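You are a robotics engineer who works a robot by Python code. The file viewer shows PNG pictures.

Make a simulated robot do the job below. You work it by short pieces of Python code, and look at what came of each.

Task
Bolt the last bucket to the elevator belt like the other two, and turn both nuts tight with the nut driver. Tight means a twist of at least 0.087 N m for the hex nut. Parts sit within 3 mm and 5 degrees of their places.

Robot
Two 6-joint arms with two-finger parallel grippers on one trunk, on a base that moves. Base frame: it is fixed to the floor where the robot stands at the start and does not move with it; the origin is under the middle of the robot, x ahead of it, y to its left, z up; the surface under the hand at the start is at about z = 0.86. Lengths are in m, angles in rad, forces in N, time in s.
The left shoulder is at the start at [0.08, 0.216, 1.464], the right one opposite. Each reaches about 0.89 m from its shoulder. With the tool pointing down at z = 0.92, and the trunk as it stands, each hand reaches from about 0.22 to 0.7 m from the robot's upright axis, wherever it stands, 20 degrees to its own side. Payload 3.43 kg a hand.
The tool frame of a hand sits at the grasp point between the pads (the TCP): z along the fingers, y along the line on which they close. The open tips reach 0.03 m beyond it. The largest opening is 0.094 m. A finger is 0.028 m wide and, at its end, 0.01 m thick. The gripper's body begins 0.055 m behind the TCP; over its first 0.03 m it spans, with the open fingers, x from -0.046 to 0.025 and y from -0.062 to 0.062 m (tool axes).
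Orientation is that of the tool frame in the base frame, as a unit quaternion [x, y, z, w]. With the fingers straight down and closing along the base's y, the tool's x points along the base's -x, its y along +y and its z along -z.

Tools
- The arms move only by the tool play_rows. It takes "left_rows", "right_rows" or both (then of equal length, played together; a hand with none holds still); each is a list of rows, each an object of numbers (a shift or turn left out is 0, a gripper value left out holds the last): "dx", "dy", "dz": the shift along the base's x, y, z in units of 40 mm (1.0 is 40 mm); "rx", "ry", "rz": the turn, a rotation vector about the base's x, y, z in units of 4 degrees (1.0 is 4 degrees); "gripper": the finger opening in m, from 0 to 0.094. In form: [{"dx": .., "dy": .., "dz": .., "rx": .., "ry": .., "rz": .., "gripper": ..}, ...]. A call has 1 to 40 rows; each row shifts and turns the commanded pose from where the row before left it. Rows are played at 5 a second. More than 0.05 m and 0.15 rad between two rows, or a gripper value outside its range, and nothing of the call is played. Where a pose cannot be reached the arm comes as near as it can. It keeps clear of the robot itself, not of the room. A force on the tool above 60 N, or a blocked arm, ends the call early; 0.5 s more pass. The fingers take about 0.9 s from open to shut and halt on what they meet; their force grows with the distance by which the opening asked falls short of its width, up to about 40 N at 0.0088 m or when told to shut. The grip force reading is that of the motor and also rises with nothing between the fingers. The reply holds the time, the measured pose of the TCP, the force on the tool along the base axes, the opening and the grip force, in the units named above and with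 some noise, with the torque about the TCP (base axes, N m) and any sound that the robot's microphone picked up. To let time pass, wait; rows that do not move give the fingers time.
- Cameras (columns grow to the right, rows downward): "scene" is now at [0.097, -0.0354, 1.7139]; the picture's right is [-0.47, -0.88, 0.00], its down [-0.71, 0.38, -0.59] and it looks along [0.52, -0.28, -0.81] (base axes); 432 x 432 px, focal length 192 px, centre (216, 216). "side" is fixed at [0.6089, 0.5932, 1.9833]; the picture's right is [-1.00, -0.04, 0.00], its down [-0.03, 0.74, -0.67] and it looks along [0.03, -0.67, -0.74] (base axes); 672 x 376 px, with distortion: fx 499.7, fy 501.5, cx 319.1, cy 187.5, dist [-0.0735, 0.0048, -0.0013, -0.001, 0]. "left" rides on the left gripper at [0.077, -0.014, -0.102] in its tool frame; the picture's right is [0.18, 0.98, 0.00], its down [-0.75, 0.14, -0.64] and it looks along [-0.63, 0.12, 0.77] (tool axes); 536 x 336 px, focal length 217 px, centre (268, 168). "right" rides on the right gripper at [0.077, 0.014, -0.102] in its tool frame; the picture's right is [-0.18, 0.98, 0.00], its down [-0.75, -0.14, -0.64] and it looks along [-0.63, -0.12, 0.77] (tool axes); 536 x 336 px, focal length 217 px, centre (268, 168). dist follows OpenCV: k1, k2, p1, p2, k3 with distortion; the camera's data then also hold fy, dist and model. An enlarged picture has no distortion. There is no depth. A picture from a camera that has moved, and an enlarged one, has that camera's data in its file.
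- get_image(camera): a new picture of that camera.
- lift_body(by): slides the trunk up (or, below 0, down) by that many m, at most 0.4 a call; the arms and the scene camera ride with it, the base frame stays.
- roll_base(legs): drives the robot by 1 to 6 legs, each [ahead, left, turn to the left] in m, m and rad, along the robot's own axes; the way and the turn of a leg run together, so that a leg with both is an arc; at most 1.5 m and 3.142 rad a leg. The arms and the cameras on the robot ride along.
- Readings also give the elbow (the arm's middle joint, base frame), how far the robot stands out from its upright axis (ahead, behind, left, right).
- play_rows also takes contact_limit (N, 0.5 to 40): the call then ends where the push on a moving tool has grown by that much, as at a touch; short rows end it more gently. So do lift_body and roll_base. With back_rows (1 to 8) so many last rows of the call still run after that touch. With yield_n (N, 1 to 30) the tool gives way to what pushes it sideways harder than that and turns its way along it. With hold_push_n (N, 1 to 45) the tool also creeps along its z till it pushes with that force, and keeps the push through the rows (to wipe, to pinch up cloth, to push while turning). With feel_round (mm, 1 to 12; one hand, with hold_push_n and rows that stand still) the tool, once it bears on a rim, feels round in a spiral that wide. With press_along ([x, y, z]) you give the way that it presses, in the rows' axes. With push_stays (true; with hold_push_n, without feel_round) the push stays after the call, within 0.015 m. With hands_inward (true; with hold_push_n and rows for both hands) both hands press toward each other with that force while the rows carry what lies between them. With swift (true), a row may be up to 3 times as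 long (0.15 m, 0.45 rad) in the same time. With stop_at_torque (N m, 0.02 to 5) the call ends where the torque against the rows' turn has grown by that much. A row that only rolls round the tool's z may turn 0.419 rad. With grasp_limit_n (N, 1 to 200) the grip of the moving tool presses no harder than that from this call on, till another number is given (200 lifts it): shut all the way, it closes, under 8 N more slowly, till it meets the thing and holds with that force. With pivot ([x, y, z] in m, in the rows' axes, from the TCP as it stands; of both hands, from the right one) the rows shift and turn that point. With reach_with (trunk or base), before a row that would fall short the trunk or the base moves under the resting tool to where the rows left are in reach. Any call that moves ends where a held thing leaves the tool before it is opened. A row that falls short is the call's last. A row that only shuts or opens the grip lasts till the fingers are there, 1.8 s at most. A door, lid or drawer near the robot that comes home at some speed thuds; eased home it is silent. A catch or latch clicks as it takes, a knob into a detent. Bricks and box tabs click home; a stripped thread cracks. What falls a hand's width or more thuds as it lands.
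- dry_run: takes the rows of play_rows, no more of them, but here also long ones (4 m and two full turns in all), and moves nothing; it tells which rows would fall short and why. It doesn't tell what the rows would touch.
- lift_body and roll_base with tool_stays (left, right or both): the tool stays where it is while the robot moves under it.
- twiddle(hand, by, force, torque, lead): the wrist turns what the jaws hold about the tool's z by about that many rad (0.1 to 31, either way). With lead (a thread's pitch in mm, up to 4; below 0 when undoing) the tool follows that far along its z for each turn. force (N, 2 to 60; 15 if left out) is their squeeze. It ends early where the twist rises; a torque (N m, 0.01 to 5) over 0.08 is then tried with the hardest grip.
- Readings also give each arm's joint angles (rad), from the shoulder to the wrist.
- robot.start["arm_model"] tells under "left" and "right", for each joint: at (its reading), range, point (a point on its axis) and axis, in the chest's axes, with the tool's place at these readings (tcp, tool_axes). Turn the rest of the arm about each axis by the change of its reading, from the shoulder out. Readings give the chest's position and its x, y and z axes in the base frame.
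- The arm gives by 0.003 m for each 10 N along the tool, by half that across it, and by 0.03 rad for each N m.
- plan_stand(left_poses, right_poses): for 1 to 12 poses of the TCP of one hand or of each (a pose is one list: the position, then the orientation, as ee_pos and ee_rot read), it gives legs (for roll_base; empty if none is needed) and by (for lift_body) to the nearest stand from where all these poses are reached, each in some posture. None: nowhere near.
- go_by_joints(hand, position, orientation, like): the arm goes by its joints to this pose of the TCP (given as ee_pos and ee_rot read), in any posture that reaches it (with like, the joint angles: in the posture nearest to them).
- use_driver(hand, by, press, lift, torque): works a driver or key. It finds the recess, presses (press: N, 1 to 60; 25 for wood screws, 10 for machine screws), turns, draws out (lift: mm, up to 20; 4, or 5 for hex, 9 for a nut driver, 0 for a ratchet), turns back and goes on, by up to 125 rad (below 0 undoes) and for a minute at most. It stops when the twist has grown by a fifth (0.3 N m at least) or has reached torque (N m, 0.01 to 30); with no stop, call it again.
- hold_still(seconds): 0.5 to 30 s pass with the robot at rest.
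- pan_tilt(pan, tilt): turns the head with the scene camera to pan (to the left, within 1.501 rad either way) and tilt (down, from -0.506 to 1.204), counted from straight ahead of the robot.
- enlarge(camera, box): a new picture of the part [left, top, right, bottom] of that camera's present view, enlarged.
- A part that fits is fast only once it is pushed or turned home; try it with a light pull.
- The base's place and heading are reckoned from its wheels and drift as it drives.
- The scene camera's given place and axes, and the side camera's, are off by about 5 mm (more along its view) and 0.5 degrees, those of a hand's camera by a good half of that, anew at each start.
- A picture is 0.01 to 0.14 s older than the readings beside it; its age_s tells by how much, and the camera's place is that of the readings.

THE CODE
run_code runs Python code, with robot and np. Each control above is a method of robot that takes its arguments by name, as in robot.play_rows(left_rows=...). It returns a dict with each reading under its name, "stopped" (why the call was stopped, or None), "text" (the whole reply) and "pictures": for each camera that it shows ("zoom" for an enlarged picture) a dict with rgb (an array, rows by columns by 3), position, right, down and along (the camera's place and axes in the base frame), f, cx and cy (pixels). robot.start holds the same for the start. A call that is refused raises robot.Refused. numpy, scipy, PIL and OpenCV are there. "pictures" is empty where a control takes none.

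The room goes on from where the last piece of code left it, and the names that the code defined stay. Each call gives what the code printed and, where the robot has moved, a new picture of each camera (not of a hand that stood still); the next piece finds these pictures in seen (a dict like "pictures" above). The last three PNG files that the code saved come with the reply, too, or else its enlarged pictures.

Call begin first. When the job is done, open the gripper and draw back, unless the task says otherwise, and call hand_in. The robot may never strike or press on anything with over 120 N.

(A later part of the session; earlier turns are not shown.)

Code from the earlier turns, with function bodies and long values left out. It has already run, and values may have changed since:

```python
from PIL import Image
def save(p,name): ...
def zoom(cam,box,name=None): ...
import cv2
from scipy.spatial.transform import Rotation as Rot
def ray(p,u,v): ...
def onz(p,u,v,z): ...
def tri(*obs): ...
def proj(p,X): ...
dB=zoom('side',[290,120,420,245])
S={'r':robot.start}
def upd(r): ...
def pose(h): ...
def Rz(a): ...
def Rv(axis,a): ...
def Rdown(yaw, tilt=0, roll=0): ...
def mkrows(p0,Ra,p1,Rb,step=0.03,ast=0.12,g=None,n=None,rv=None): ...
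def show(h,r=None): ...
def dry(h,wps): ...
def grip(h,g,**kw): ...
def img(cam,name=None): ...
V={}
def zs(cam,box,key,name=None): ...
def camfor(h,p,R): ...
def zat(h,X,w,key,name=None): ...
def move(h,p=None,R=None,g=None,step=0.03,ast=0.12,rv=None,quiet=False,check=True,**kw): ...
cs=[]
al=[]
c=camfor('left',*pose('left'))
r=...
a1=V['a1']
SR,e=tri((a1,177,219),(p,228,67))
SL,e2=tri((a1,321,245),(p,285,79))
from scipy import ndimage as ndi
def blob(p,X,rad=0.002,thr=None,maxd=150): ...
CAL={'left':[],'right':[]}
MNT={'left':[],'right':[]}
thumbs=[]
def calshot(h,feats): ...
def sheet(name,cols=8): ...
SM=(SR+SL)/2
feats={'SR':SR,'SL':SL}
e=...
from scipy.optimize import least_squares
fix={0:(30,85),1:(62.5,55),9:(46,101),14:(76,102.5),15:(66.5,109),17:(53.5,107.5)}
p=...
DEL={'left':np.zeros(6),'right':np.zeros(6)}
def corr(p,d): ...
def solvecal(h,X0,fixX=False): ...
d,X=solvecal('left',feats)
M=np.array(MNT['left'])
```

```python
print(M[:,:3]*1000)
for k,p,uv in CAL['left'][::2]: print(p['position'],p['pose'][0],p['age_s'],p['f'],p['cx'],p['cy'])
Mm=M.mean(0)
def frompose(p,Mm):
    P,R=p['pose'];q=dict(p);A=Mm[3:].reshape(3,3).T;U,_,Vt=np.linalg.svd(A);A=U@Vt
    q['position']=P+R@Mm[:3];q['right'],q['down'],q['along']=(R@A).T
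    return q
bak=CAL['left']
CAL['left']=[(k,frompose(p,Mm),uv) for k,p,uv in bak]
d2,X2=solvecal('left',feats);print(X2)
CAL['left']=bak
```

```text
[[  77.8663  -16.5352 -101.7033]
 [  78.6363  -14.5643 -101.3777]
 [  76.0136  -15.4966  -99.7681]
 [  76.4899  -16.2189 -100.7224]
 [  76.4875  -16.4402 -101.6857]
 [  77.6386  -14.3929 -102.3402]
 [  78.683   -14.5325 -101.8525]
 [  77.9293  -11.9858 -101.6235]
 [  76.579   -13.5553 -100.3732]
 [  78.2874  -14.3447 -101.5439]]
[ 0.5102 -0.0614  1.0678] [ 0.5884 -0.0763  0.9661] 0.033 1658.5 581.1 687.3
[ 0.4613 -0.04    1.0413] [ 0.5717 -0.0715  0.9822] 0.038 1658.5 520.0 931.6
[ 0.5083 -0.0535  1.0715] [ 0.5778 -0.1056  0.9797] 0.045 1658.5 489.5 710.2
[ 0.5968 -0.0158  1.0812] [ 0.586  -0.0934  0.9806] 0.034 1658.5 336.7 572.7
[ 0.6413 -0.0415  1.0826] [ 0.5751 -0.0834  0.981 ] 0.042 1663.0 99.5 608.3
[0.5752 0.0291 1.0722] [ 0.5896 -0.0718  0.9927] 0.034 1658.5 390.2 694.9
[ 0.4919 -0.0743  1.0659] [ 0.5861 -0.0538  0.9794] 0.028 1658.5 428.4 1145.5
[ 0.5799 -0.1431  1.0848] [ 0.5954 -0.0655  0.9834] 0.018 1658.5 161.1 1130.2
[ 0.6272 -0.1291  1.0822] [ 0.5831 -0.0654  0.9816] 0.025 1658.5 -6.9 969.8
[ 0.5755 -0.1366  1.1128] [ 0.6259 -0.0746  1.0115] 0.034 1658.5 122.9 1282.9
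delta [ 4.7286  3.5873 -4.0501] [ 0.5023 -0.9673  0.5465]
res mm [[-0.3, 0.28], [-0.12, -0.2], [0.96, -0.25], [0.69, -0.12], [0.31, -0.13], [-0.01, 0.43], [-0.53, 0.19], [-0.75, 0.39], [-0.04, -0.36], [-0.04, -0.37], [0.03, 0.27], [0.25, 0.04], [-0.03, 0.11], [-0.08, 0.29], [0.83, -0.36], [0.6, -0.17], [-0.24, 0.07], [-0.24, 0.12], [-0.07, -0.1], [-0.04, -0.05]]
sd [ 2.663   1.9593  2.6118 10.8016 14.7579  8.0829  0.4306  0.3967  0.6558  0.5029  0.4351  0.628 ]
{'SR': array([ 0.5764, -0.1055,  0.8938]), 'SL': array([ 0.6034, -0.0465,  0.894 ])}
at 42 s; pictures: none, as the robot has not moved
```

```python
for i in range(5):
    r=upd(robot.hold_still(seconds=0.5));p=zat('left',SR,70,'t');b=blob(p,SR)
    q=img('left')
    print(r['time'],S['r']['time'],r['left_ee_pos'],S['r']['left_ee_pos'],r['left_ee_rot'],p['position'],q['position'],p['along'],b[1]-[p['cx'],p['cy']],r['robot x, y, heading'],r['chest position'])
```

```text
42.1 42.1 [0.6259, -0.0747, 1.0115] [0.6259, -0.0747, 1.0115] [-0.343, 0.939, 0.003, 0.0] [ 0.5756 -0.1367  1.1128] [ 0.5756 -0.1367  1.1128] [ 0.4034  0.5013 -0.7654] [  139.9665 -1101.0896] [-0.0007, -0.0014, -0.0] [0.0013, -0.0006, 1.4629]
42.6 42.6 [0.626, -0.0747, 1.0115] [0.626, -0.0747, 1.0115] [-0.343, 0.939, 0.003, 0.0] [ 0.5756 -0.1367  1.1128] [ 0.5756 -0.1367  1.1128] [ 0.4034  0.5013 -0.7654] [  140.3703 -1101.0909] [-0.0007, -0.0014, -0.0] [0.0013, -0.0006, 1.4629]
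43.1 43.1 [0.626, -0.0747, 1.0115] [0.626, -0.0747, 1.0115] [-0.343, 0.939, 0.003, 0.0] [ 0.5756 -0.1367  1.1128] [ 0.5756 -0.1367  1.1128] [ 0.4034  0.5013 -0.7654] [  140.1563 -1101.1261] [-0.0007, -0.0014, -0.0] [0.0013, -0.0006, 1.4629]
43.6 43.6 [0.626, -0.0747, 1.0115] [0.626, -0.0747, 1.0115] [-0.343, 0.939, 0.003, 0.0] [ 0.5756 -0.1367  1.1128] [ 0.5756 -0.1367  1.1128] [ 0.4034  0.5013 -0.7654] [  140.1107 -1101.1062] [-0.0007, -0.0014, -0.0] [0.0013, -0.0006, 1.4629]
44.1 44.1 [0.626, -0.0747, 1.0115] [0.626, -0.0747, 1.0115] [-0.343, 0.939, 0.003, 0.0] [ 0.5756 -0.1367  1.1128] [ 0.5756 -0.1367  1.1128] [ 0.4034  0.5013 -0.7654] [  140.2135 -1101.1372] [-0.0007, -0.0014, -0.0] [0.0013, -0.0006, 1.4629]
at 44 s; pictures: scene, side, 106_zoom.png, 109_zoom.png, 112_zoom.png
```

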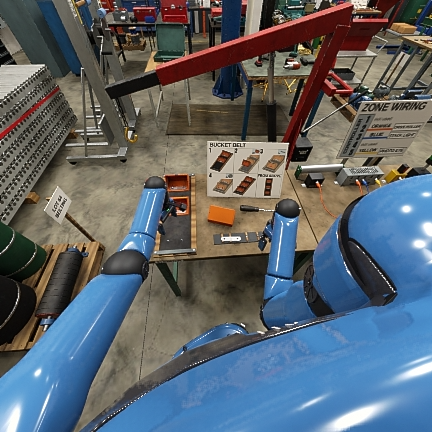

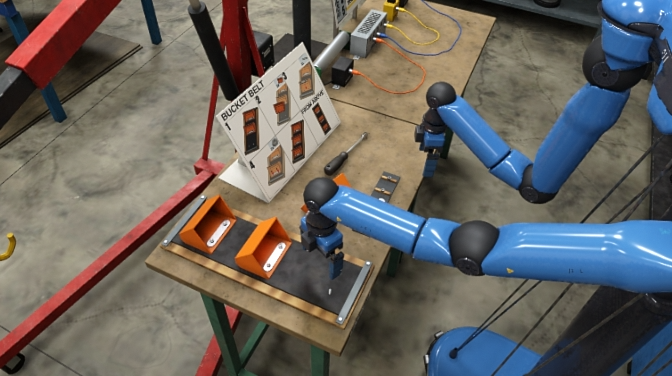

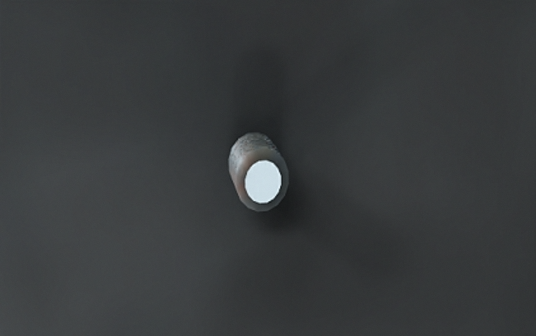

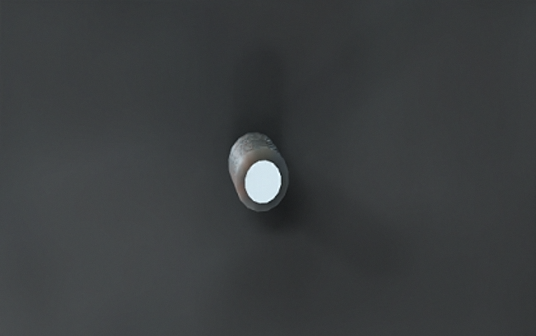

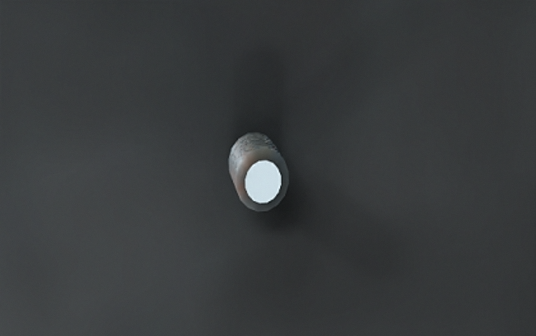

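```python
def blob(p,X,rad=0.002,maxd=100):
    # best ellipse-like bright disc near the prediction
    g=ndi.gaussian_filter(p['rgb'].astype(float).mean(2),0.8)
    uv=proj(p,X);dist=np.linalg.norm(np.array(X)-p['position']);rp=rad/dist*p['f']*np.linalg.norm(np.array(X)-p['position'])/((np.array(X)-p['position'])@p['along'])
    best=None
    for t in np.arange(70,250,8):
        m=ndi.binary_opening(g>t,iterations=3)
        cs,_=cv2.findContours(m.astype(np.uint8),cv2.RETR_EXTERNAL,cv2.CHAIN_APPROX_NONE)
        for c in cs:
            a=cv2.contourArea(c)
            if len(c)<10 or a<0.55*np.pi*rp*rp or a>1.5*np.pi*rp*rp: continue
            (x,y),(A,B),an=cv2.fitEllipse(c)
            if min(A,B)/max(A,B)<0.6 or np.hypot(x-uv[0],y-uv[1])>maxd: continue
            pts=c[:,0,:].astype(float)-[x,y];th=np.radians(an)
            e=np.hypot((pts@[np.cos(th),np.sin(th)])/(A/2),(pts@[-np.sin(th),np.cos(th)])/(B/2)).std()
            if best is None or e<best[0]:best=(e,np.array([x,y])+0.5,a/(np.pi*rp*rp))
    return best
move('left',[0.50,0.05,1.06],Rdown(10),quiet=True)
move('left',[0.47,0.22,1.05],Rdown(-20),quiet=True)
move('right',[0.48,-0.33,1.04],Rdown(-23),quiet=True)
move('right',[0.56,-0.12,1.04],Rdown(-23),quiet=True)
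SR,SL=X2['SR'],X2['SL'];SM=(SR+SL)/2;feats={'SR':SR,'SL':SL};thumbs=[]
PLAN=[(-23,0,0,(0.0,0,0.075)),(-23,25,0,(0.02,0,0.09)),(-23,40,0,(0.02,0,0.09)),(-65,0,15,(0.02,0,0.09)),(-110,0,0,(0.015,0,0.09)),(-155,0,0,(0.015,0,0.09)),(-90,15,0,(0.02,0,0.10)),(-60,10,0,(0.04,0.03,0.10)),(-20,0,20,(0.02,0,0.1)),(20,10,-15,(0.02,0,0.09)),(70,0,0,(0.015,0,0.09)),(115,0,0,(0.015,0,0.09)),(155,0,0,(0.015,0,0.09)),(90,25,0,(0.01,0,0.09)),(40,0,0,(0.03,0.02,0.12)),(-23,0,0,(-0.02,0,0.065))]
for yaw,tilt,roll,loc in PLAN:
    R=Rdown(yaw,tilt,roll);P=SM-R@np.array(loc)
    try: move('right',P,R,quiet=True)
    except RuntimeError as e: print(yaw,tilt,roll,'skip',str(e)[:100]);continue
    calshot('right',feats)
sheet('z1.png');show('right')
```

```text
Traceback (most recent call last):
  File "code14", line 19, in <module>
    move('left',[0.50,0.05,1.06],Rdown(10),quiet=True)
    ~~~~^^^^^^^^^^^^^^^^^^^^^^^^^^^^^^^^^^^^^^^^^^^^^^
  File "code7", line 9, in move
    if 'every row is in reach' not in t: raise RuntimeError(t)
                                         ^^^^^^^^^^^^^^^^^^^^^
RuntimeError: left hand would fall short: row 6, 7 (row 6: joint 5 at its end (1 is at the shoulder); short by 0.017 m and 0.052 rad; no clear posture reaches the last pose from here; it does with the base -0.071 m ahead and 0.071 to the left; it does with the tool turned by [-0.262, -0.052, 0.0] rad about the base axes; with reach_with the robot looks for a place from which the rows are in reach)
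at 44 s; pictures: scene, side
```

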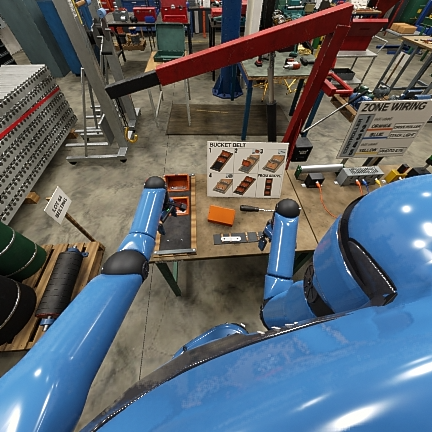

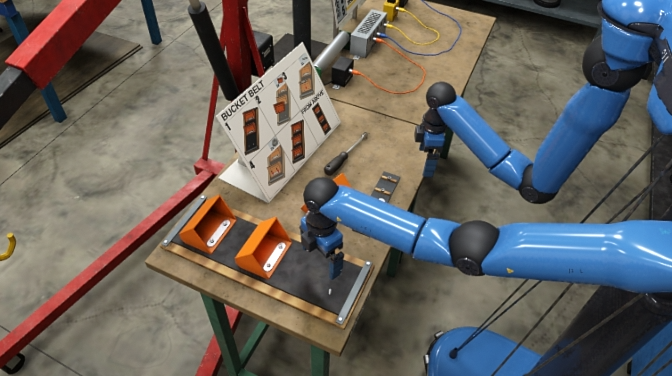

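```python
move('left',[0.58,0.05,1.03],Rdown(0,10),quiet=True)
move('left',[0.54,0.22,1.05],Rdown(-20,20),quiet=True)
move('right',[0.50,-0.30,1.04],Rdown(-23,15),quiet=True)
move('right',[0.57,-0.12,1.02],Rdown(-23,5),quiet=True)
SR,SL=X2['SR'],X2['SL'];SM=(SR+SL)/2;feats={'SR':SR,'SL':SL};thumbs=[]
PLAN=[(-23,0,0,(0.0,0,0.075)),(-23,25,0,(0.02,0,0.09)),(-23,40,0,(0.02,0,0.09)),(-65,0,15,(0.02,0,0.09)),(-110,0,0,(0.015,0,0.09)),(-155,0,0,(0.015,0,0.09)),(-90,15,0,(0.02,0,0.10)),(-60,10,0,(0.04,0.03,0.10)),(-20,0,20,(0.02,0,0.1)),(20,10,-15,(0.02,0,0.09)),(70,0,0,(0.015,0,0.09)),(115,0,0,(0.015,0,0.09)),(155,0,0,(0.015,0,0.09)),(90,25,0,(0.01,0,0.09)),(40,0,0,(0.03,0.02,0.12)),(-23,0,0,(-0.02,0,0.065))]
for yaw,tilt,roll,loc in PLAN:
    R=Rdown(yaw,tilt,roll);P=SM-R@np.array(loc)
    try: move('right',P,R,quiet=True)
    except RuntimeError as e: print(yaw,tilt,roll,'skip',str(e)[:100]);continue
    calshot('right',feats)
sheet('z1.png');show('right')
```

```text
SR none
SR none
SL none
right t 97.5 p [ 0.5718 -0.0682  0.9602] z [ 0.  0. -1.] yaw -23.0 F [0.3, -0.3, -0.1] T [-0.03, 0.0, 0.0] open 0.0937 gf 0.0 stop None
   q [-0.291, 0.457, 0.0, 1.264, 0.0, -1.721, 0.691]
at 98 s; pictures: scene, right, left, side, z1.png
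```

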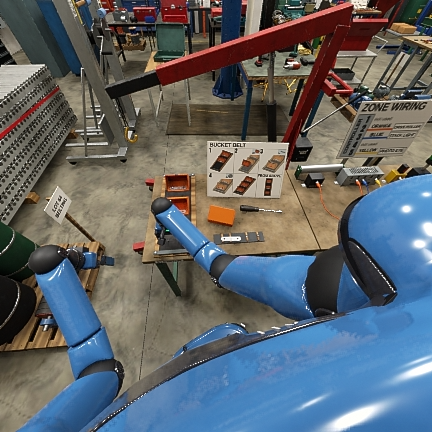

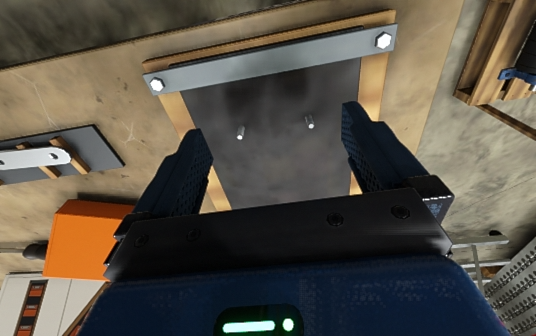

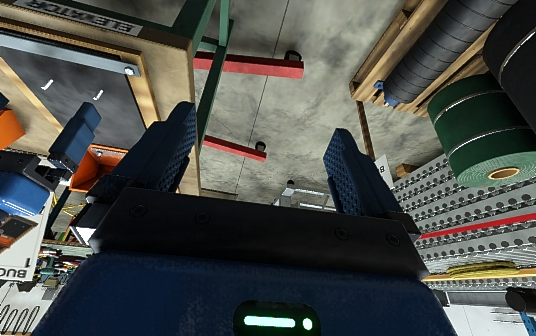

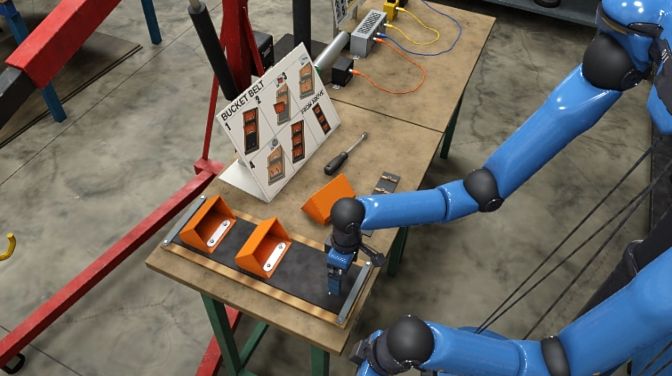

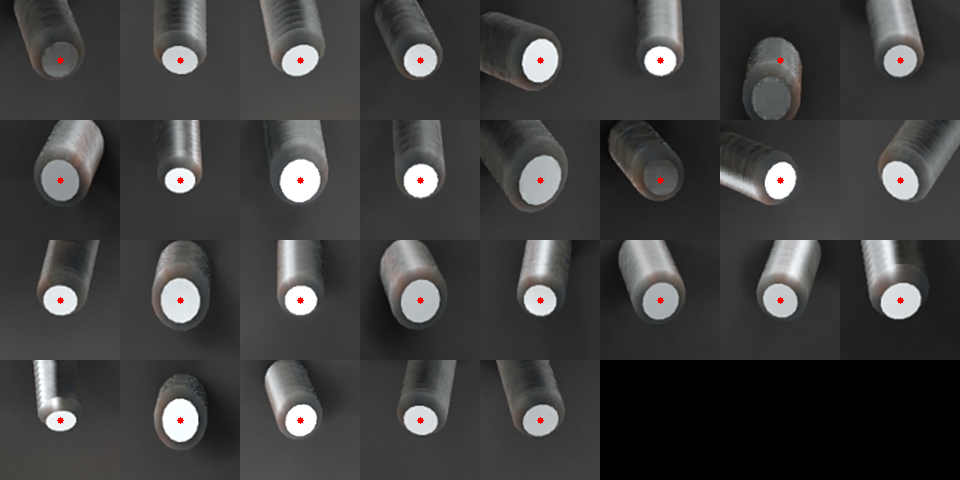

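```python
for i,(x,y) in {6:(51,98),13:(60.5,57)}.items():
    k,p,uv=CAL['right'][i];CAL['right'][i]=(k,p,np.floor(uv)+np.array([x,y])-60+0.5)
MM={h:np.array(MNT[h]).mean(0) for h in MNT}
print(MM['right'],np.array(MNT['right']).std(0))
RAW={h:list(CAL[h]) for h in CAL}
def blend(p,h,wp,wr):
    q=frompose(p,MM[h]);o=dict(p)
    o['position']=q['position']*(1-wp)+p['position']*wp
    A=np.stack([q[k]*(1-wr)+p[k]*wr for k in('right','down','along')],1);U,_,Vt=np.linalg.svd(A)
    o['right'],o['down'],o['along']=(U@Vt).T
    return o
def solve2(h,wp,wr,pr=False):
    keys=['SR','SL'];data=[(k,blend(p,h,wp,wr),uv) for k,p,uv in RAW[h]]
    def res(x):
        out=[]
        for k,p,uv in data:
            X=x[6+3*keys.index(k):9+3*keys.index(k)];q=corr(p,x[:6])
            out+=list((proj(q,X)-uv)/q['f']*((X-q['position'])@q['along'])*1000)
        return np.r_[out,x[:3]/0.003*0.5,x[3:6]/0.005*0.5]
    s=least_squares(res,np.r_[np.zeros(6),SR,SL],x_scale=0.001)
    print(h,wp,wr,'rms %.2f'%np.sqrt(np.mean(s.fun[:-6]**2)),s.x[:3]*1000,np.degrees(s.x[3:6]),s.x[6:],np.linalg.norm(s.x[6:9]-s.x[9:]))
    if pr: print(np.round(s.fun[:-6].reshape(-1,2),1).tolist())
    return s.x
for h in ('left','right'):
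    for wp,wr in[(0,0),(1,1),(0.5,0.5),(0,1),(0.3,0.3)]: solve2(h,wp,wr,pr=(wp,wr)==(0,0))
```

```text
[ 0.0774  0.0145 -0.1013 -0.1846  0.9828 -0.0005 -0.7536 -0.1419 -0.6418 -0.6308 -0.1182  0.7669] [0.0008 0.0007 0.0011 0.0012 0.0002 0.0011 0.0008 0.0012 0.0009 0.0009 0.001  0.0007]
left 0 0 rms 0.34 [ 2.0865  1.4195 -2.9169] [0.0698 0.0191 0.1019] [ 0.577  -0.1056  0.8937  0.6028 -0.0465  0.8939] 0.06447954410446723
[[-0.6, 0.6], [-0.4, -0.1], [0.8, -0.3], [0.7, -0.1], [0.3, -0.0], [0.0, 0.3], [-0.5, 0.2], [-0.6, 0.3], [-0.0, -0.4], [-0.0, -0.3], [-0.1, 0.1], [0.3, 0.0], [-0.0, 0.0], [-0.1, 0.3], [0.6, -0.3], [0.4, -0.2], [-0.2, -0.0], [-0.4, 0.1], [-0.0, -0.1], [-0.1, -0.2]]
left 1 1 rms 0.62 [ 2.4058  0.4133 -1.7877] [ 0.0318 -0.0104 -0.1687] [ 0.576  -0.1058  0.8935  0.6015 -0.0469  0.8934] 0.0641119482578471
left 0.5 0.5 rms 0.34 [ 2.2474  0.9192 -2.3417] [ 0.0531  0.0045 -0.0341] [ 0.5765 -0.1057  0.8936  0.6021 -0.0467  0.8937] 0.06429390152004745
left 0 1 rms 0.47 [ 2.0758  1.6047 -2.1781] [0.1222 0.023  0.071 ] [ 0.5771 -0.1056  0.8944  0.6027 -0.0469  0.8946] 0.06406997334008623
left 0.3 0.3 rms 0.29 [ 2.1833  1.12   -2.5693] [0.0603 0.0104 0.0202] [ 0.5767 -0.1057  0.8936  0.6024 -0.0466  0.8938] 0.06436771623609658
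right 0 0 rms 0.50 [-2.5845  0.6776 -1.0831] [ 0.0741 -0.0869  0.0242] [ 0.577  -0.1053  0.8954  0.6023 -0.0468  0.8954] 0.06372632275469968
[[-0.4, 0.1], [0.1, -0.6], [0.3, -0.6], [-0.3, -0.3], [-0.5, -0.1], [-0.6, 0.5], [-0.5, 0.8], [-0.1, 0.1], [0.1, 0.3], [-0.3, -0.0], [-0.3, -0.1], [0.3, 0.4], [0.6, 0.2], [0.3, 0.6], [0.4, 0.6], [0.1, 0.4], [0.5, 0.5], [-0.3, 1.0], [-0.2, 0.8], [0.3, -1.0], [0.1, -1.0], [-0.6, -0.8], [-0.7, -0.8], [1.0, 0.3], [1.0, 0.2], [-0.3, -0.6], [-0.1, -0.4], [0.1, -0.1], [0.1, -0.2]]
right 1 1 rms 0.50 [-2.4524  0.3561 -1.1392] [ 0.0694 -0.0043 -0.305 ] [ 0.5769 -0.105   0.8952  0.6018 -0.0463  0.895 ] 0.06374373591064704
right 0.5 0.5 rms 0.38 [-2.5501  0.5137 -1.1049] [ 0.0717 -0.0371 -0.1379] [ 0.577  -0.1051  0.8953  0.602  -0.0465  0.8952] 0.06373280626640762
right 0 1 rms 0.57 [-2.4446  1.0464 -0.829 ] [ 0.1674 -0.1513  0.0465] [ 0.5769 -0.1053  0.8957  0.6022 -0.047   0.8956] 0.0635740873092384
right 0.3 0.3 rms 0.40 [-2.5716  0.5786 -1.0947] [ 0.0726 -0.055  -0.0724] [ 0.577  -0.1052  0.8953  0.6021 -0.0466  0.8953] 0.06372968044772141
at 98 s; pictures: none, as the robot has not moved
```

```python
DEL={h:solve2(h,0.45,0.45)[:6] for h in('left','right')}
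SR=np.array([0.5769,-0.1054,0.8945]);SL=np.array([0.6021,-0.0466,0.8945]);SM=(SR+SL)/2
BY=-23.2;eb=Rz(BY)@[1,0,0];el=Rz(BY)@[0,1,0];ez=np.array([0,0,1.])
def toolcam(p,h):
    q=dict(p);q['pose']=(np.zeros(3),np.eye(3));return corr(frompose(q,MM[h]),DEL[h])
def bestpose(p,h):
    b=blend(p,h,0.45,0.45);A=MM[h][3:].reshape(3,3).T;U,_,Vt=np.linalg.svd(A);A=U@Vt
    R=np.stack([b['right'],b['down'],b['along']],1)@A.T
    return b['position']-R@MM[h][:3],R
def finish(p,cam):
    p=dict(p)
    if cam in('left','right'):
        p['pose']=pose(cam);bp=bestpose(p,cam);tc=toolcam(p,cam)
        p=corr(blend(p,cam,0.45,0.45),DEL[cam]);p['best']=bp;p['tc']=tc
    return p
def zs(cam,box,key,name=None):
    r=robot.enlarge(camera=cam,box=[int(round(b)) for b in box]);upd(r)
    p=finish(r['pictures']['zoom'],cam);V[key]=p
    if name: save(p,name)
    return p
def camfor(h,p,R):
    return corr(frompose(dict(pose=(np.array(p,float),R),f=217.2,cx=268.,cy=168.),MM[h]),DEL[h])
def full(h,key,name=None):
    p=finish(robot.get_image(camera=h)['pictures'][h],h);V[key]=p
    if name: save(p,name)
    return p
sc=robot.start['pictures']['scene'];sd=robot.start['pictures']['side']
print('sign BL',tri((sc,207,197),(sd,268,202)),'BR',tri((sc,281,198),(sd,340,122)),'TL',tri((sc,207,141),(sd,215,113)),'TR',tri((sc,289,143),(sd,302,42)))
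s3=zs('scene',[225,195,295,250],'s3','z1.png');d3=zs('side',[300,120,420,240],'d3','z2.png')
```

```text
left 0.45 0.45 rms 0.32 [ 2.2314  0.9695 -2.3983] [ 0.0549  0.006  -0.0205] [ 0.5765 -0.1057  0.8936  0.6022 -0.0467  0.8937] 0.06431229981662517
right 0.45 0.45 rms 0.38 [-2.5564  0.5298 -1.1021] [ 0.0719 -0.0414 -0.1215] [ 0.577  -0.1051  0.8953  0.6021 -0.0466  0.8952] 0.06373195810973686
sign BL (array([ 0.7954, -0.3453,  0.8644]), [0.7, 0.7]) BR (array([ 0.5898, -0.7331,  0.8494]), [3.9, 3.9]) TL (array([ 0.9242, -0.42  ,  1.1339]), [0.1, 0.1]) TR (array([ 0.7181, -0.7963,  1.1219]), [4.0, 4.0])
at 98 s; pictures: z1.png, z2.png
```

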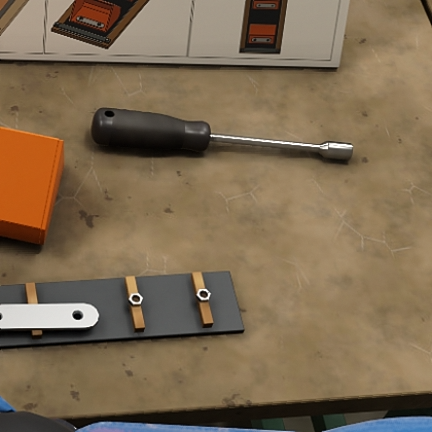

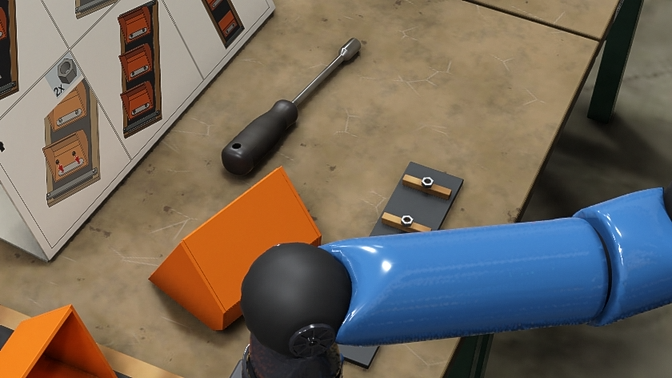

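```python
move('right',[0.58,-0.10,1.04],Rdown(-23),quiet=True)
move('right',[0.60,-0.25,1.05],Rdown(60),quiet=True)
move('right',[0.635,-0.36,1.04],Rdown(139),quiet=True)
upd(robot.hold_still(seconds=0.7));show('right')
zat('right',[0.635,-0.36,0.9],230,'b1','z1.png');
```

```text
right t 105.4 p [ 0.6357 -0.3598  1.0399] z [ 0.0012 -0.0026 -1.    ] yaw 138.8 F [0.2, 0.5, -0.7] T [-0.01, -0.03, -0.01] open 0.0937 gf 0.0 stop None
   q [0.255, 0.682, 0.0, 1.129, 0.0, -1.813, -2.679]
at 105 s; pictures: scene, right, side, z1.png
```

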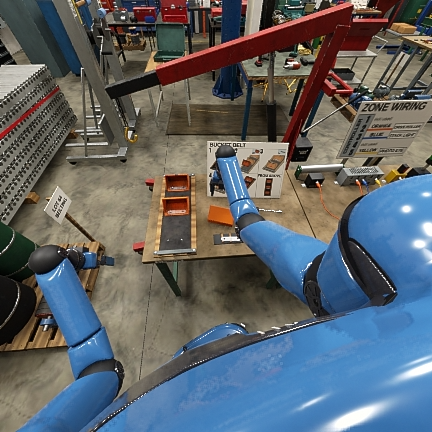

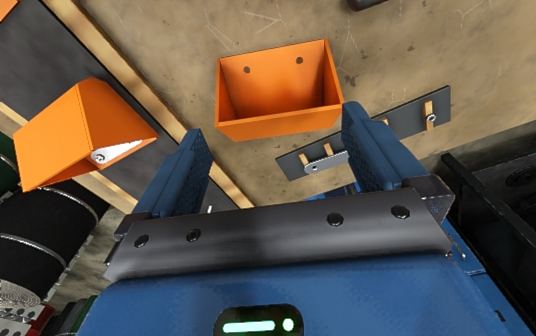

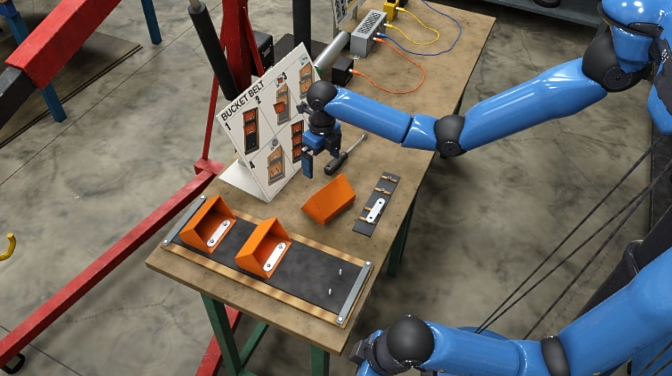

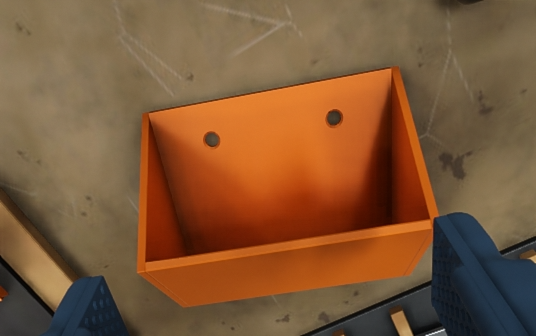

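```python
zs('right',[205,30,355,124],'b1b','z1.png')
move('right',[0.615,-0.385,1.03],Rdown(95,10),quiet=True)
upd(robot.hold_still(seconds=0.7));show('right')
zat('right',[0.635,-0.36,0.9],200,'b2','z2.png');
```

```text
right t 107.9 p [ 0.6148 -0.3842  1.031 ] z [-0.0152  0.1812 -0.9833] yaw 95.1 F [-0.7, -0.8, 0.9] T [0.01, 0.0, 0.0] open 0.0937 gf 0.0 stop None
   q [0.367, 0.682, 0.0, 1.089, 0.169, -1.848, -1.986]
at 108 s; pictures: scene, right, side, z1.png, z2.png
```

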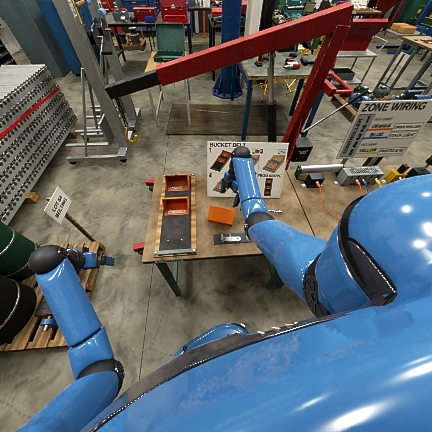

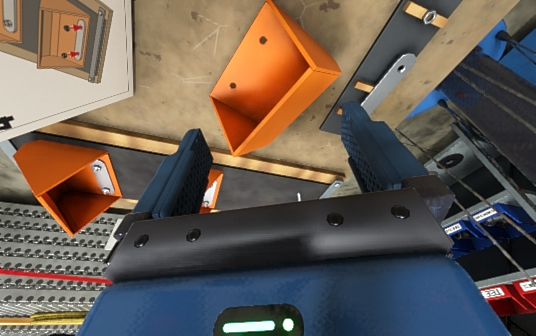

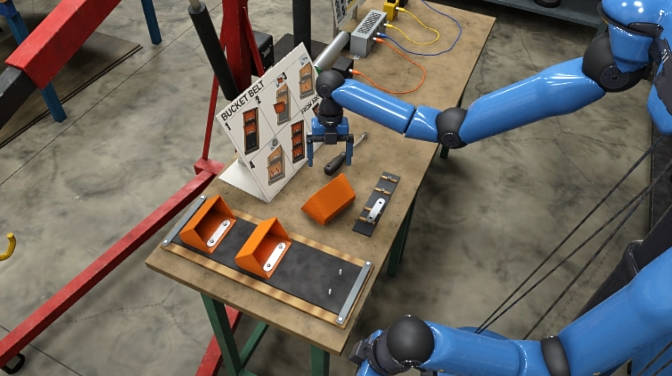

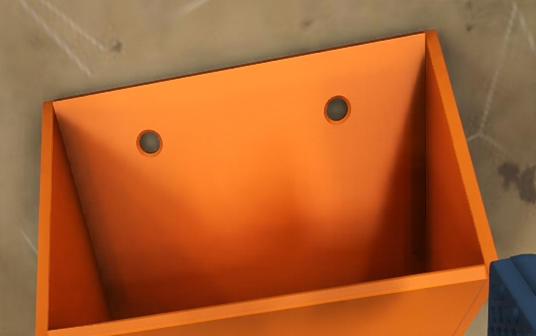

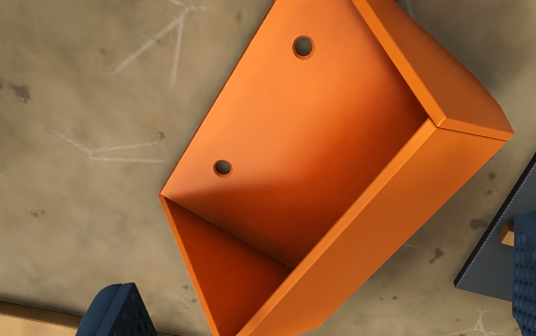

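```python
b1,b1b,b2=V['b1'],V['b1b'],V['b2']
H1,e=tri((b1b,149.5,143),(b2,223,168.5));print(H1,e)
H2,e=tri((b1b,337.5,109.5),(b2,303,47.5));print(H2,e,np.linalg.norm(H1-H2))
u=(H2-H1);u[2]=0;u/=np.linalg.norm(u);yawB=np.degrees(np.arctan2(u[1],u[0]))-90;print('yaw',yawB%360)
RB=Rz(yawB);HM=(H1+H2)/2
def bl(X): return RB.T@(X-HM)*1000
for n,o in dict(back1=((b1b,44,102),(b2,160,196)),lip2=((b1,438,226),(b2,440,128)),lip2in=((b1,431,221),(b2,430,119))).items():
    X,e=tri(*o);print(n,X,e,bl(X))
zt=HM[2]
for n,(uu,vv) in dict(b1o=(44,102),b1i=(53,101),b2i=(425,33),b2o=(436,30)).items(): print(n,bl(onz(b1b,uu,vv,zt)))
for n,(uu,vv) in dict(l1o=(138,272),l1i=(146,262),l2i=(431,221),l2o=(438,226)).items(): print(n,bl(onz(b1,uu,vv,0.948)))
print('hole dia',26/b1b['f']*((H1-b1b['position'])@b1b['along']))
```

```text
[ 0.6595 -0.3434  0.8656] [0.0, 0.0]
[ 0.617  -0.3904  0.8656] [0.1, 0.1] 0.06342026057572443
yaw 137.92209649140258
back1 [ 0.6937 -0.331   0.8622] [0.4, 0.4] [-17.1444 -63.7802  -3.4218]
lip2 [ 0.5779 -0.3959  0.9509] [0.6, 0.6] [25.3769 61.9294 85.2663]
lip2in [ 0.5793 -0.3953  0.9451] [0.3, 0.3] [24.6794 60.5685 79.4972]
b1o [-18.192  -62.8637   0.    ]
b1i [-17.9883 -59.8649   0.    ]
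b2i [-17.3011  60.1963   0.    ]
b2o [-17.5529  63.5647   0.    ]
l1o [ 26.0446 -64.0446  82.4015]
l1i [ 22.0145 -59.143   82.4015]
l2i [23.5482 59.7981 82.4015]
l2o [26.191  62.6902 82.4015]
hole dia 0.008786134678053285
at 108 s; pictures: none, as the robot has not moved
```

```python
GB=np.array([0.003,-0.0617,0.044])
Pg=HM+RB@GB;Rg=Rdown(yawB)
Pp=np.array([SM[0],SM[1],0.878])+Rz(BY)@GB
print(Pg,Pp)
dry('right',[(Pg+[0,0,0.10],Rg),(Pg,Rg),(Pg+[0,0,0.10],Rg),([0.6,-0.24,1.01],Rdown(55)),(Pp+[0,0,0.08],Rdown(BY)),(Pp,Rdown(BY))]);
```

```text
[ 0.6774 -0.3191  0.9096] [ 0.568  -0.1339  0.922 ]
right hand would fall short: row 5 (row 5: the arm is stretched; short by 0.03 m and 0.0 rad; another posture of the arm reaches the last pose; with reach_with the robot looks for a place from which the rows are in reach)
at 108 s; pictures: scene, side
```

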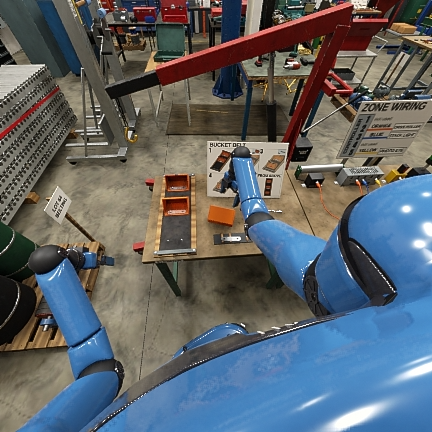

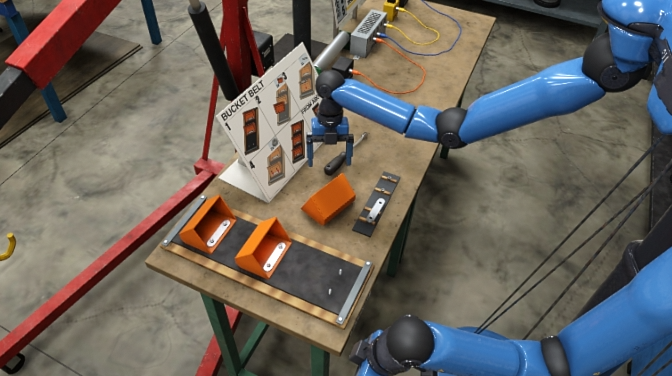

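```python
r=upd(robot.lift_body(by=-0.08,tool_stays='both'));show('right');show('left');print(r['chest position'],r['trunk travel left (down, up)'])
dry('right',[(Pg+[0,0,0.10],Rg),(Pg,Rg),(Pg+[0,0,0.08],Rg),([0.63,-0.24,0.99],Rdown(55)),(Pp+[0,0,0.05],Rdown(BY)),(Pp,Rdown(BY))]);
move('right',Pg+[0,0,0.085],Rg,g=0.03)
upd(robot.hold_still(seconds=0.7));show('right')
p=zs('right',[170,20,430,183],'b3','z1.png');print(p['best'][0]-Pg)
```

```text
right t 109.4 p [ 0.6159 -0.3842  1.0308] z [-0.0136  0.1771 -0.9841] yaw 95.1 F [0.4, 0.0, 0.1] T [0.01, 0.02, 0.02] open 0.0937 gf 0.1 stop None
   q [0.365, 0.714, 0.0, 1.21, 0.178, -1.997, -1.958]
left t 109.4 p [0.5417 0.2202 1.0489] z [ 0.3181 -0.1133 -0.9412] yaw -19.7 F [-0.3, 0.2, -0.5] T [0.01, 0.01, 0.0] open 0.094 gf 0.1 stop None
   q [0.07, 0.262, 0.0, 2.007, 0.145, -1.944, -0.339]
[0.0018, -0.0003, 1.407] [-0.738, 0.102]
every row is in reach
right t 111.2 p [ 0.677  -0.3198  0.9938] z [ 0.0049 -0.004  -1.    ] yaw 138.2 F [0.7, 0.9, 0.5] T [0.0, -0.01, -0.03] open 0.0299 gf 0.0 stop None
   q [0.171, 0.794, 0.0, 0.955, -0.003, -1.744, -2.585]
right t 111.9 p [ 0.6767 -0.3201  0.9938] z [ 0.003  -0.0033 -1.    ] yaw 138.1 F [-0.2, 0.6, 0.1] T [-0.01, -0.02, -0.02] open 0.0299 gf 0.0 stop None
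   q [0.173, 0.794, 0.0, 0.956, -0.003, -1.744, -2.583]
[-0.001  -0.0001  0.0844]
at 112 s; pictures: scene, right, side, z1.png
```

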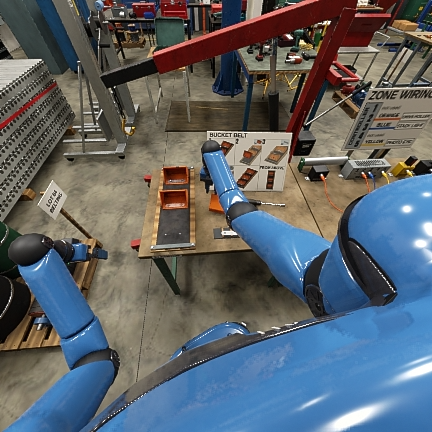

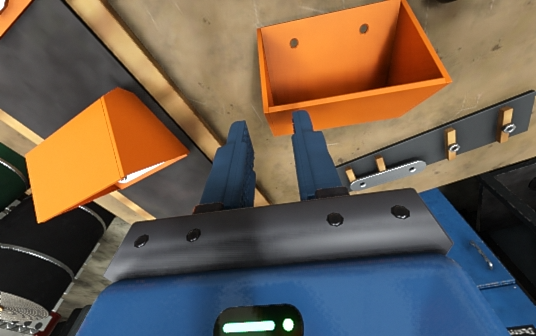

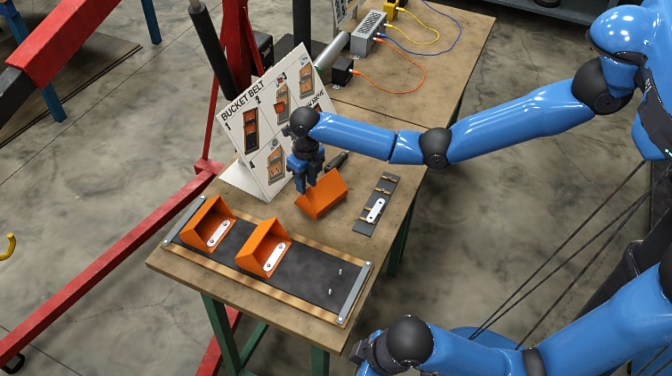

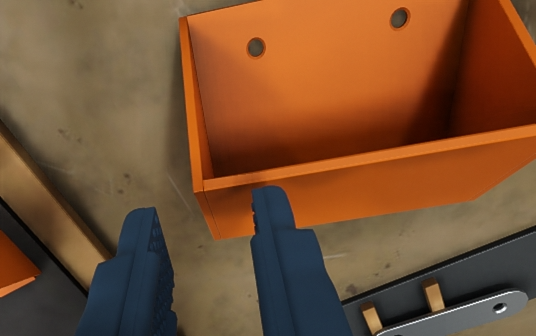

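```python
b3=V['b3']
print(onz(b3,256.5,47.5,zt),H1,onz(b3,400.5,18,zt),H2)
dB2=zoom('side',[290,120,420,245],'z1.png');save(dB,'z2.png')
```

```text
[ 0.6829 -0.3635  0.8656] [ 0.6595 -0.3434  0.8656] [ 0.6405 -0.4103  0.8656] [ 0.617  -0.3904  0.8656]
at 112 s; pictures: z1.png, z2.png
```

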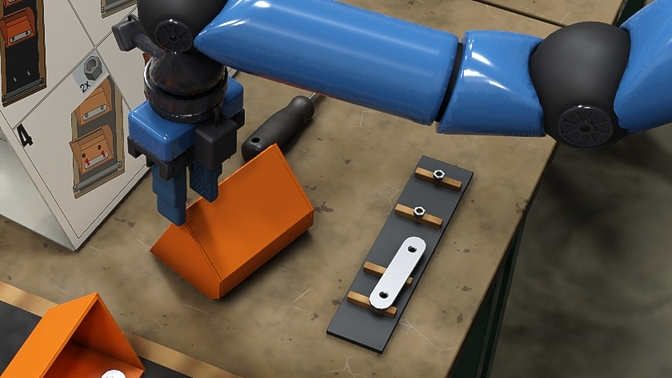

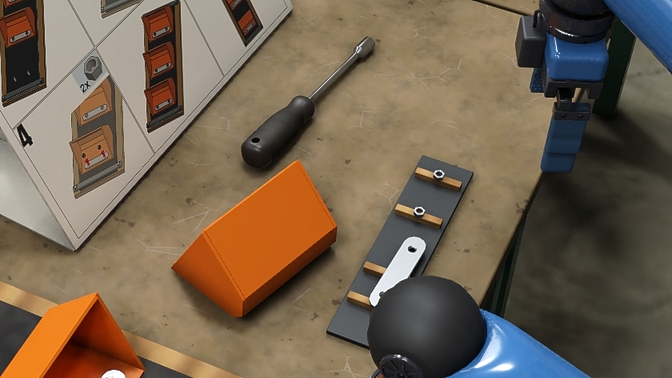

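```python
f=full('right','f3')
print('nut1',onz(f,453,148,0.874),'nut2',onz(f,509,129,0.874),'strip hole',onz(f,416,169,0.874))
print('b2 backR',onz(f,187,153,0.875),'lipR',onz(f,127,178,0.963))
print('bucket side old/new',onz(dB,243,317,0.862),onz(dB2,218,299,0.862))
print(S['r']['text'])
def overlay(p,pts,name,col=(0,255,0)):
    im=np.ascontiguousarray(p['rgb']).astype(np.uint8).copy()
    for X in pts:
        uv=proj(p,X)
        if np.all(np.abs(uv)<5000): cv2.drawMarker(im,tuple(int(round(c-0.5)) for c in uv),col,cv2.MARKER_CROSS,9,1)
    Image.fromarray(im).save(name)
def ortho(p,z,c,half=0.15,n=600):
    xs=np.linspace(half,-half,n);X=np.stack(list(np.meshgrid(c[0]+xs,c[1]+xs,indexing='ij'))+[np.full((n,n),z)],-1)
    uv=proj(p,X).astype(np.float32)-0.5
    return cv2.remap(np.ascontiguousarray(p['rgb']).astype(np.uint8),uv[...,0],uv[...,1],cv2.INTER_LINEAR)
Image.fromarray(np.hstack([ortho(b1,0.862,[0.66,-0.35],n=500),ortho(b3,0.862,[0.66,-0.35],n=500)])).save('z1.png')
```

```text
nut1 [ 0.453  -0.3982  0.874 ] nut2 [ 0.4293 -0.4499  0.874 ] strip hole [ 0.457  -0.3526  0.874 ]
b2 backR [ 0.7103 -0.1915  0.875 ] lipR [ 0.7455 -0.2118  0.963 ]
bucket side old/new [ 0.6277 -0.2694  0.862 ] [ 0.652  -0.2898  0.862 ]
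time: 111.9
left_ee_pos: [0.5421, 0.2197, 1.049]
left_ee_rot: [0.169, 0.971, -0.029, 0.169]
left_wrist_force: [0.2, 0.5, 0.5]
left_mean force: [0.18, 0.12, -0.09]
left_wrist_torque: [-0.01, -0.02, -0.01]
left_opening: 0.094
left_gripper_force: 0.0
left_joint angles: [0.07, 0.26, 0.0, 2.005, 0.145, -1.943, -0.34]
left_elbow: [0.2086, 0.2265, 1.0667]
right_ee_pos: [0.6767, -0.3201, 0.9938]
right_ee_rot: [0.934, -0.358, 0.002, 0.001]
right_wrist_force: [-0.2, 0.6, 0.1]
right_mean force: [-0.11, -0.41, -0.37]
right_wrist_torque: [-0.01, -0.02, -0.02]
right_opening: 0.0299
right_gripper_force: 0.0
right_joint angles: [0.173, 0.794, 0.0, 0.956, -0.003, -1.744, -2.583]
right_elbow: [0.36, -0.2619, 1.1789]
trunk travel left (down, up): [-0.738, 0.102]
robot x, y, heading: [-0.0007, -0.0014, -0.0]
stands out: [0.746, 0.332, 0.304, 0.408]
chest position: [0.0017, -0.0002, 1.407]
chest axes: [[1.0, 0.0, -0.0003], [0.0, 1.0, 0.0], [0.0003, 0.0, 1.0]]
head pan, tilt: [-0.487, 0.939]
at 112 s; pictures: z1.png
```

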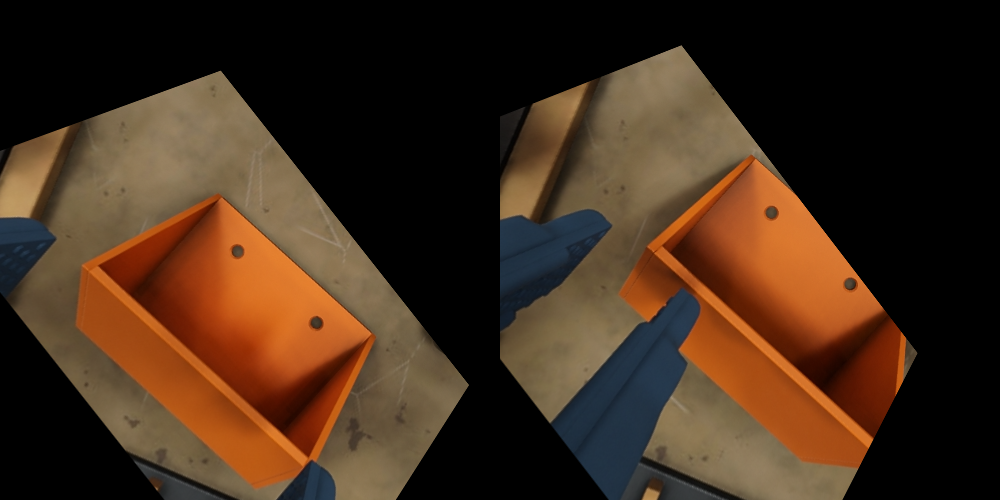

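```python
H1,H2=onz(b3,256.5,47.5,zt),onz(b3,400.5,18,zt)
u=(H2-H1);u/=np.linalg.norm(u);yawB=(np.degrees(np.arctan2(u[1],u[0]))-90)%360;RB=Rz(yawB);HM=(H1+H2)/2
Pg=HM+RB@GB;Rg=Rdown(yawB);print(HM,yawB,Pg)
dry('right',[(Pg+[0,0,0.085],Rg),(Pg,Rg)]);
```

```text
[ 0.6617 -0.3869  0.8656] 137.86357036992678 [ 0.7009 -0.3392  0.9096]
right hand would fall short: row 2 (row 2: the arm is stretched; short by 0.029 m and 0.0 rad; the last pose is in reach with the trunk moved by -0.05 m; with reach_with the robot looks for a place from which the rows are in reach)
at 112 s; pictures: scene, side
```

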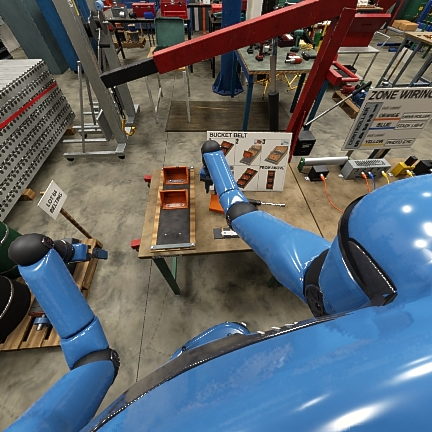

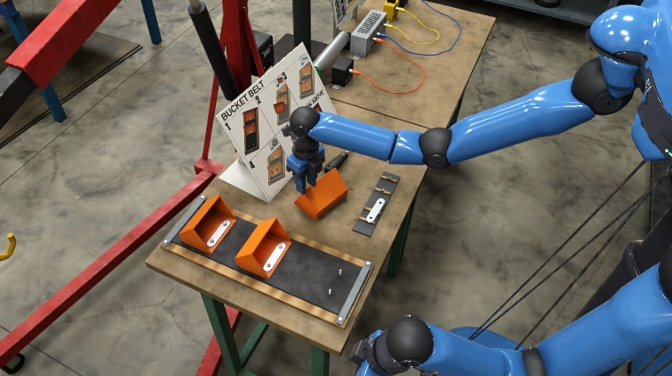

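```python
move('right',Pg+[0,0,0.175],Rg)
r=upd(robot.lift_body(by=-0.075));show('right');show('left');print(r['chest position'])
move('right',Pg+[0,0,0.085],Rg,step=0.015)
upd(robot.hold_still(seconds=0.7));show('right')
p=zs('right',[170,20,430,183],'b4');print(p['best'][0]-Pg)
overlay(p,[H1,H2]+[HM+RB@np.array(v)/1000 for v in[(-17.5,-63.5,0),(25,-63,85),(25,63,85)]],'z1.png')
dry('right',[(Pg,Rg)]);
```

```text
right t 113.1 p [ 0.6993 -0.3399  1.0864] z [-0.0045 -0.0004 -1.    ] yaw 137.5 F [-0.4, -0.1, 0.4] T [0.01, -0.03, 0.03] open 0.0299 gf 0.1 stop None
   q [0.197, 0.965, 0.0, 0.911, 0.0, -1.878, -2.599]
right t 114.6 p [ 0.7019 -0.3397  1.0124] z [-0.0045 -0.0004 -1.    ] yaw 137.5 F [-1.1, 0.5, -0.5] T [-0.05, 0.02, -0.02] open 0.0299 gf 0.0 stop None
   q [0.197, 0.967, 0.0, 0.911, 0.0, -1.88, -2.599]
left t 114.6 p [0.5413 0.2211 0.9738] z [ 0.3181 -0.1133 -0.9412] yaw -19.7 F [0.5, 0.1, -0.9] T [-0.01, 0.02, 0.02] open 0.094 gf 0.2 stop None
   q [0.07, 0.264, 0.0, 2.007, 0.147, -1.948, -0.34]
[0.0008, -0.0005, 1.3325]
right t 115.3 p [ 0.6999 -0.3386  0.9927] z [-0.0019  0.0007 -1.    ] yaw 138.2 F [0.4, 0.7, -0.4] T [-0.01, -0.01, -0.01] open 0.0299 gf 0.1 stop None
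   q [0.197, 0.949, 0.0, 0.887, 0.0, -1.838, -2.606]
right t 116.0 p [ 0.6999 -0.3386  0.993 ] z [-0.0019  0.0007 -1.    ] yaw 138.1 F [0.0, 0.5, -0.2] T [-0.01, -0.03, 0.01] open 0.0299 gf 0.0 stop None
   q [0.197, 0.949, 0.0, 0.888, 0.0, -1.84, -2.606]
[-0.0013  0.0005  0.0834]
every row is in reach
at 116 s; pictures: scene, right, left, side, z1.png
```

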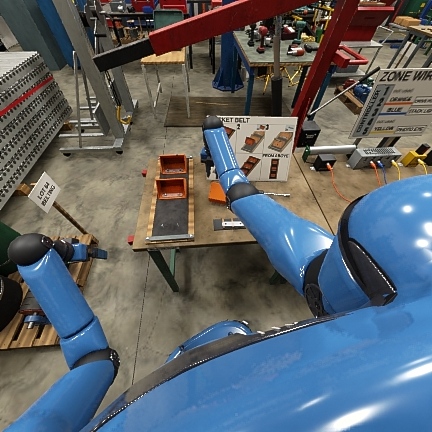

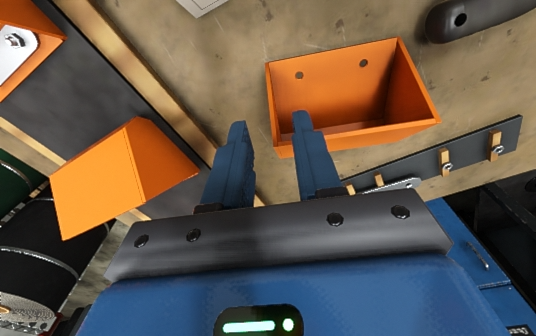

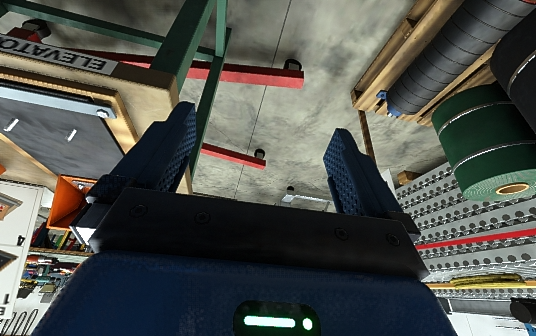

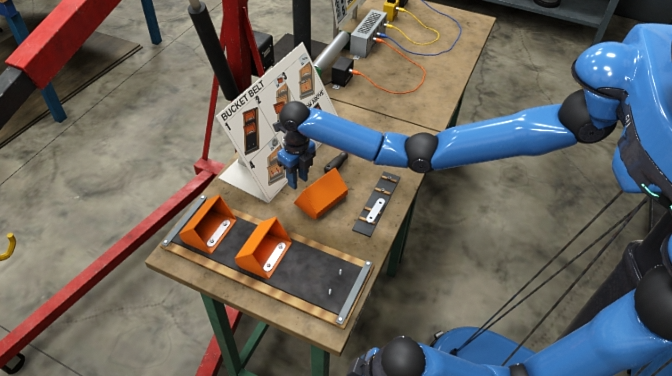

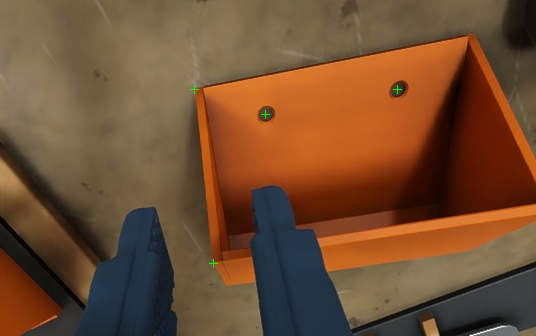

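```python
move('right',Pg+[0.001,-0.001,0.035],Rg,step=0.01,contact_limit=4)
p=zs('right',[170,20,430,183],'b5');overlay(p,[H1,H2],'z1.png')
if not S['r']['stopped']:
    move('right',Pg,Rg,step=0.01,contact_limit=4)
    p=zs('right',[170,40,430,203],'b5');overlay(p,[H1,H2],'z2.png');print(p['best'][0]-Pg)
zoom('side',[260,130,380,240],'z3.png');
```

```text
right t 118.7 p [ 0.7004 -0.3398  0.9436] z [ 0.0077  0.0035 -1.    ] yaw 138.1 F [-0.3, 0.8, 0.0] T [-0.02, -0.03, -0.02] open 0.0299 gf 0.0 stop None
   q [0.202, 0.927, 0.0, 0.782, 0.005, -1.7, -2.611]
right t 120.5 p [ 0.7034 -0.3389  0.9107] z [-0.0082  0.001  -1.    ] yaw 137.5 F [0.9, -0.1, -0.2] T [-0.01, 0.01, 0.03] open 0.0299 gf 0.0 stop None
   q [0.197, 0.958, 0.0, 0.614, 0.0, -1.576, -2.597]
[0.0018 0.0002 0.0017]
at 121 s; pictures: scene, right, side, z1.png, z2.png, z3.png
```

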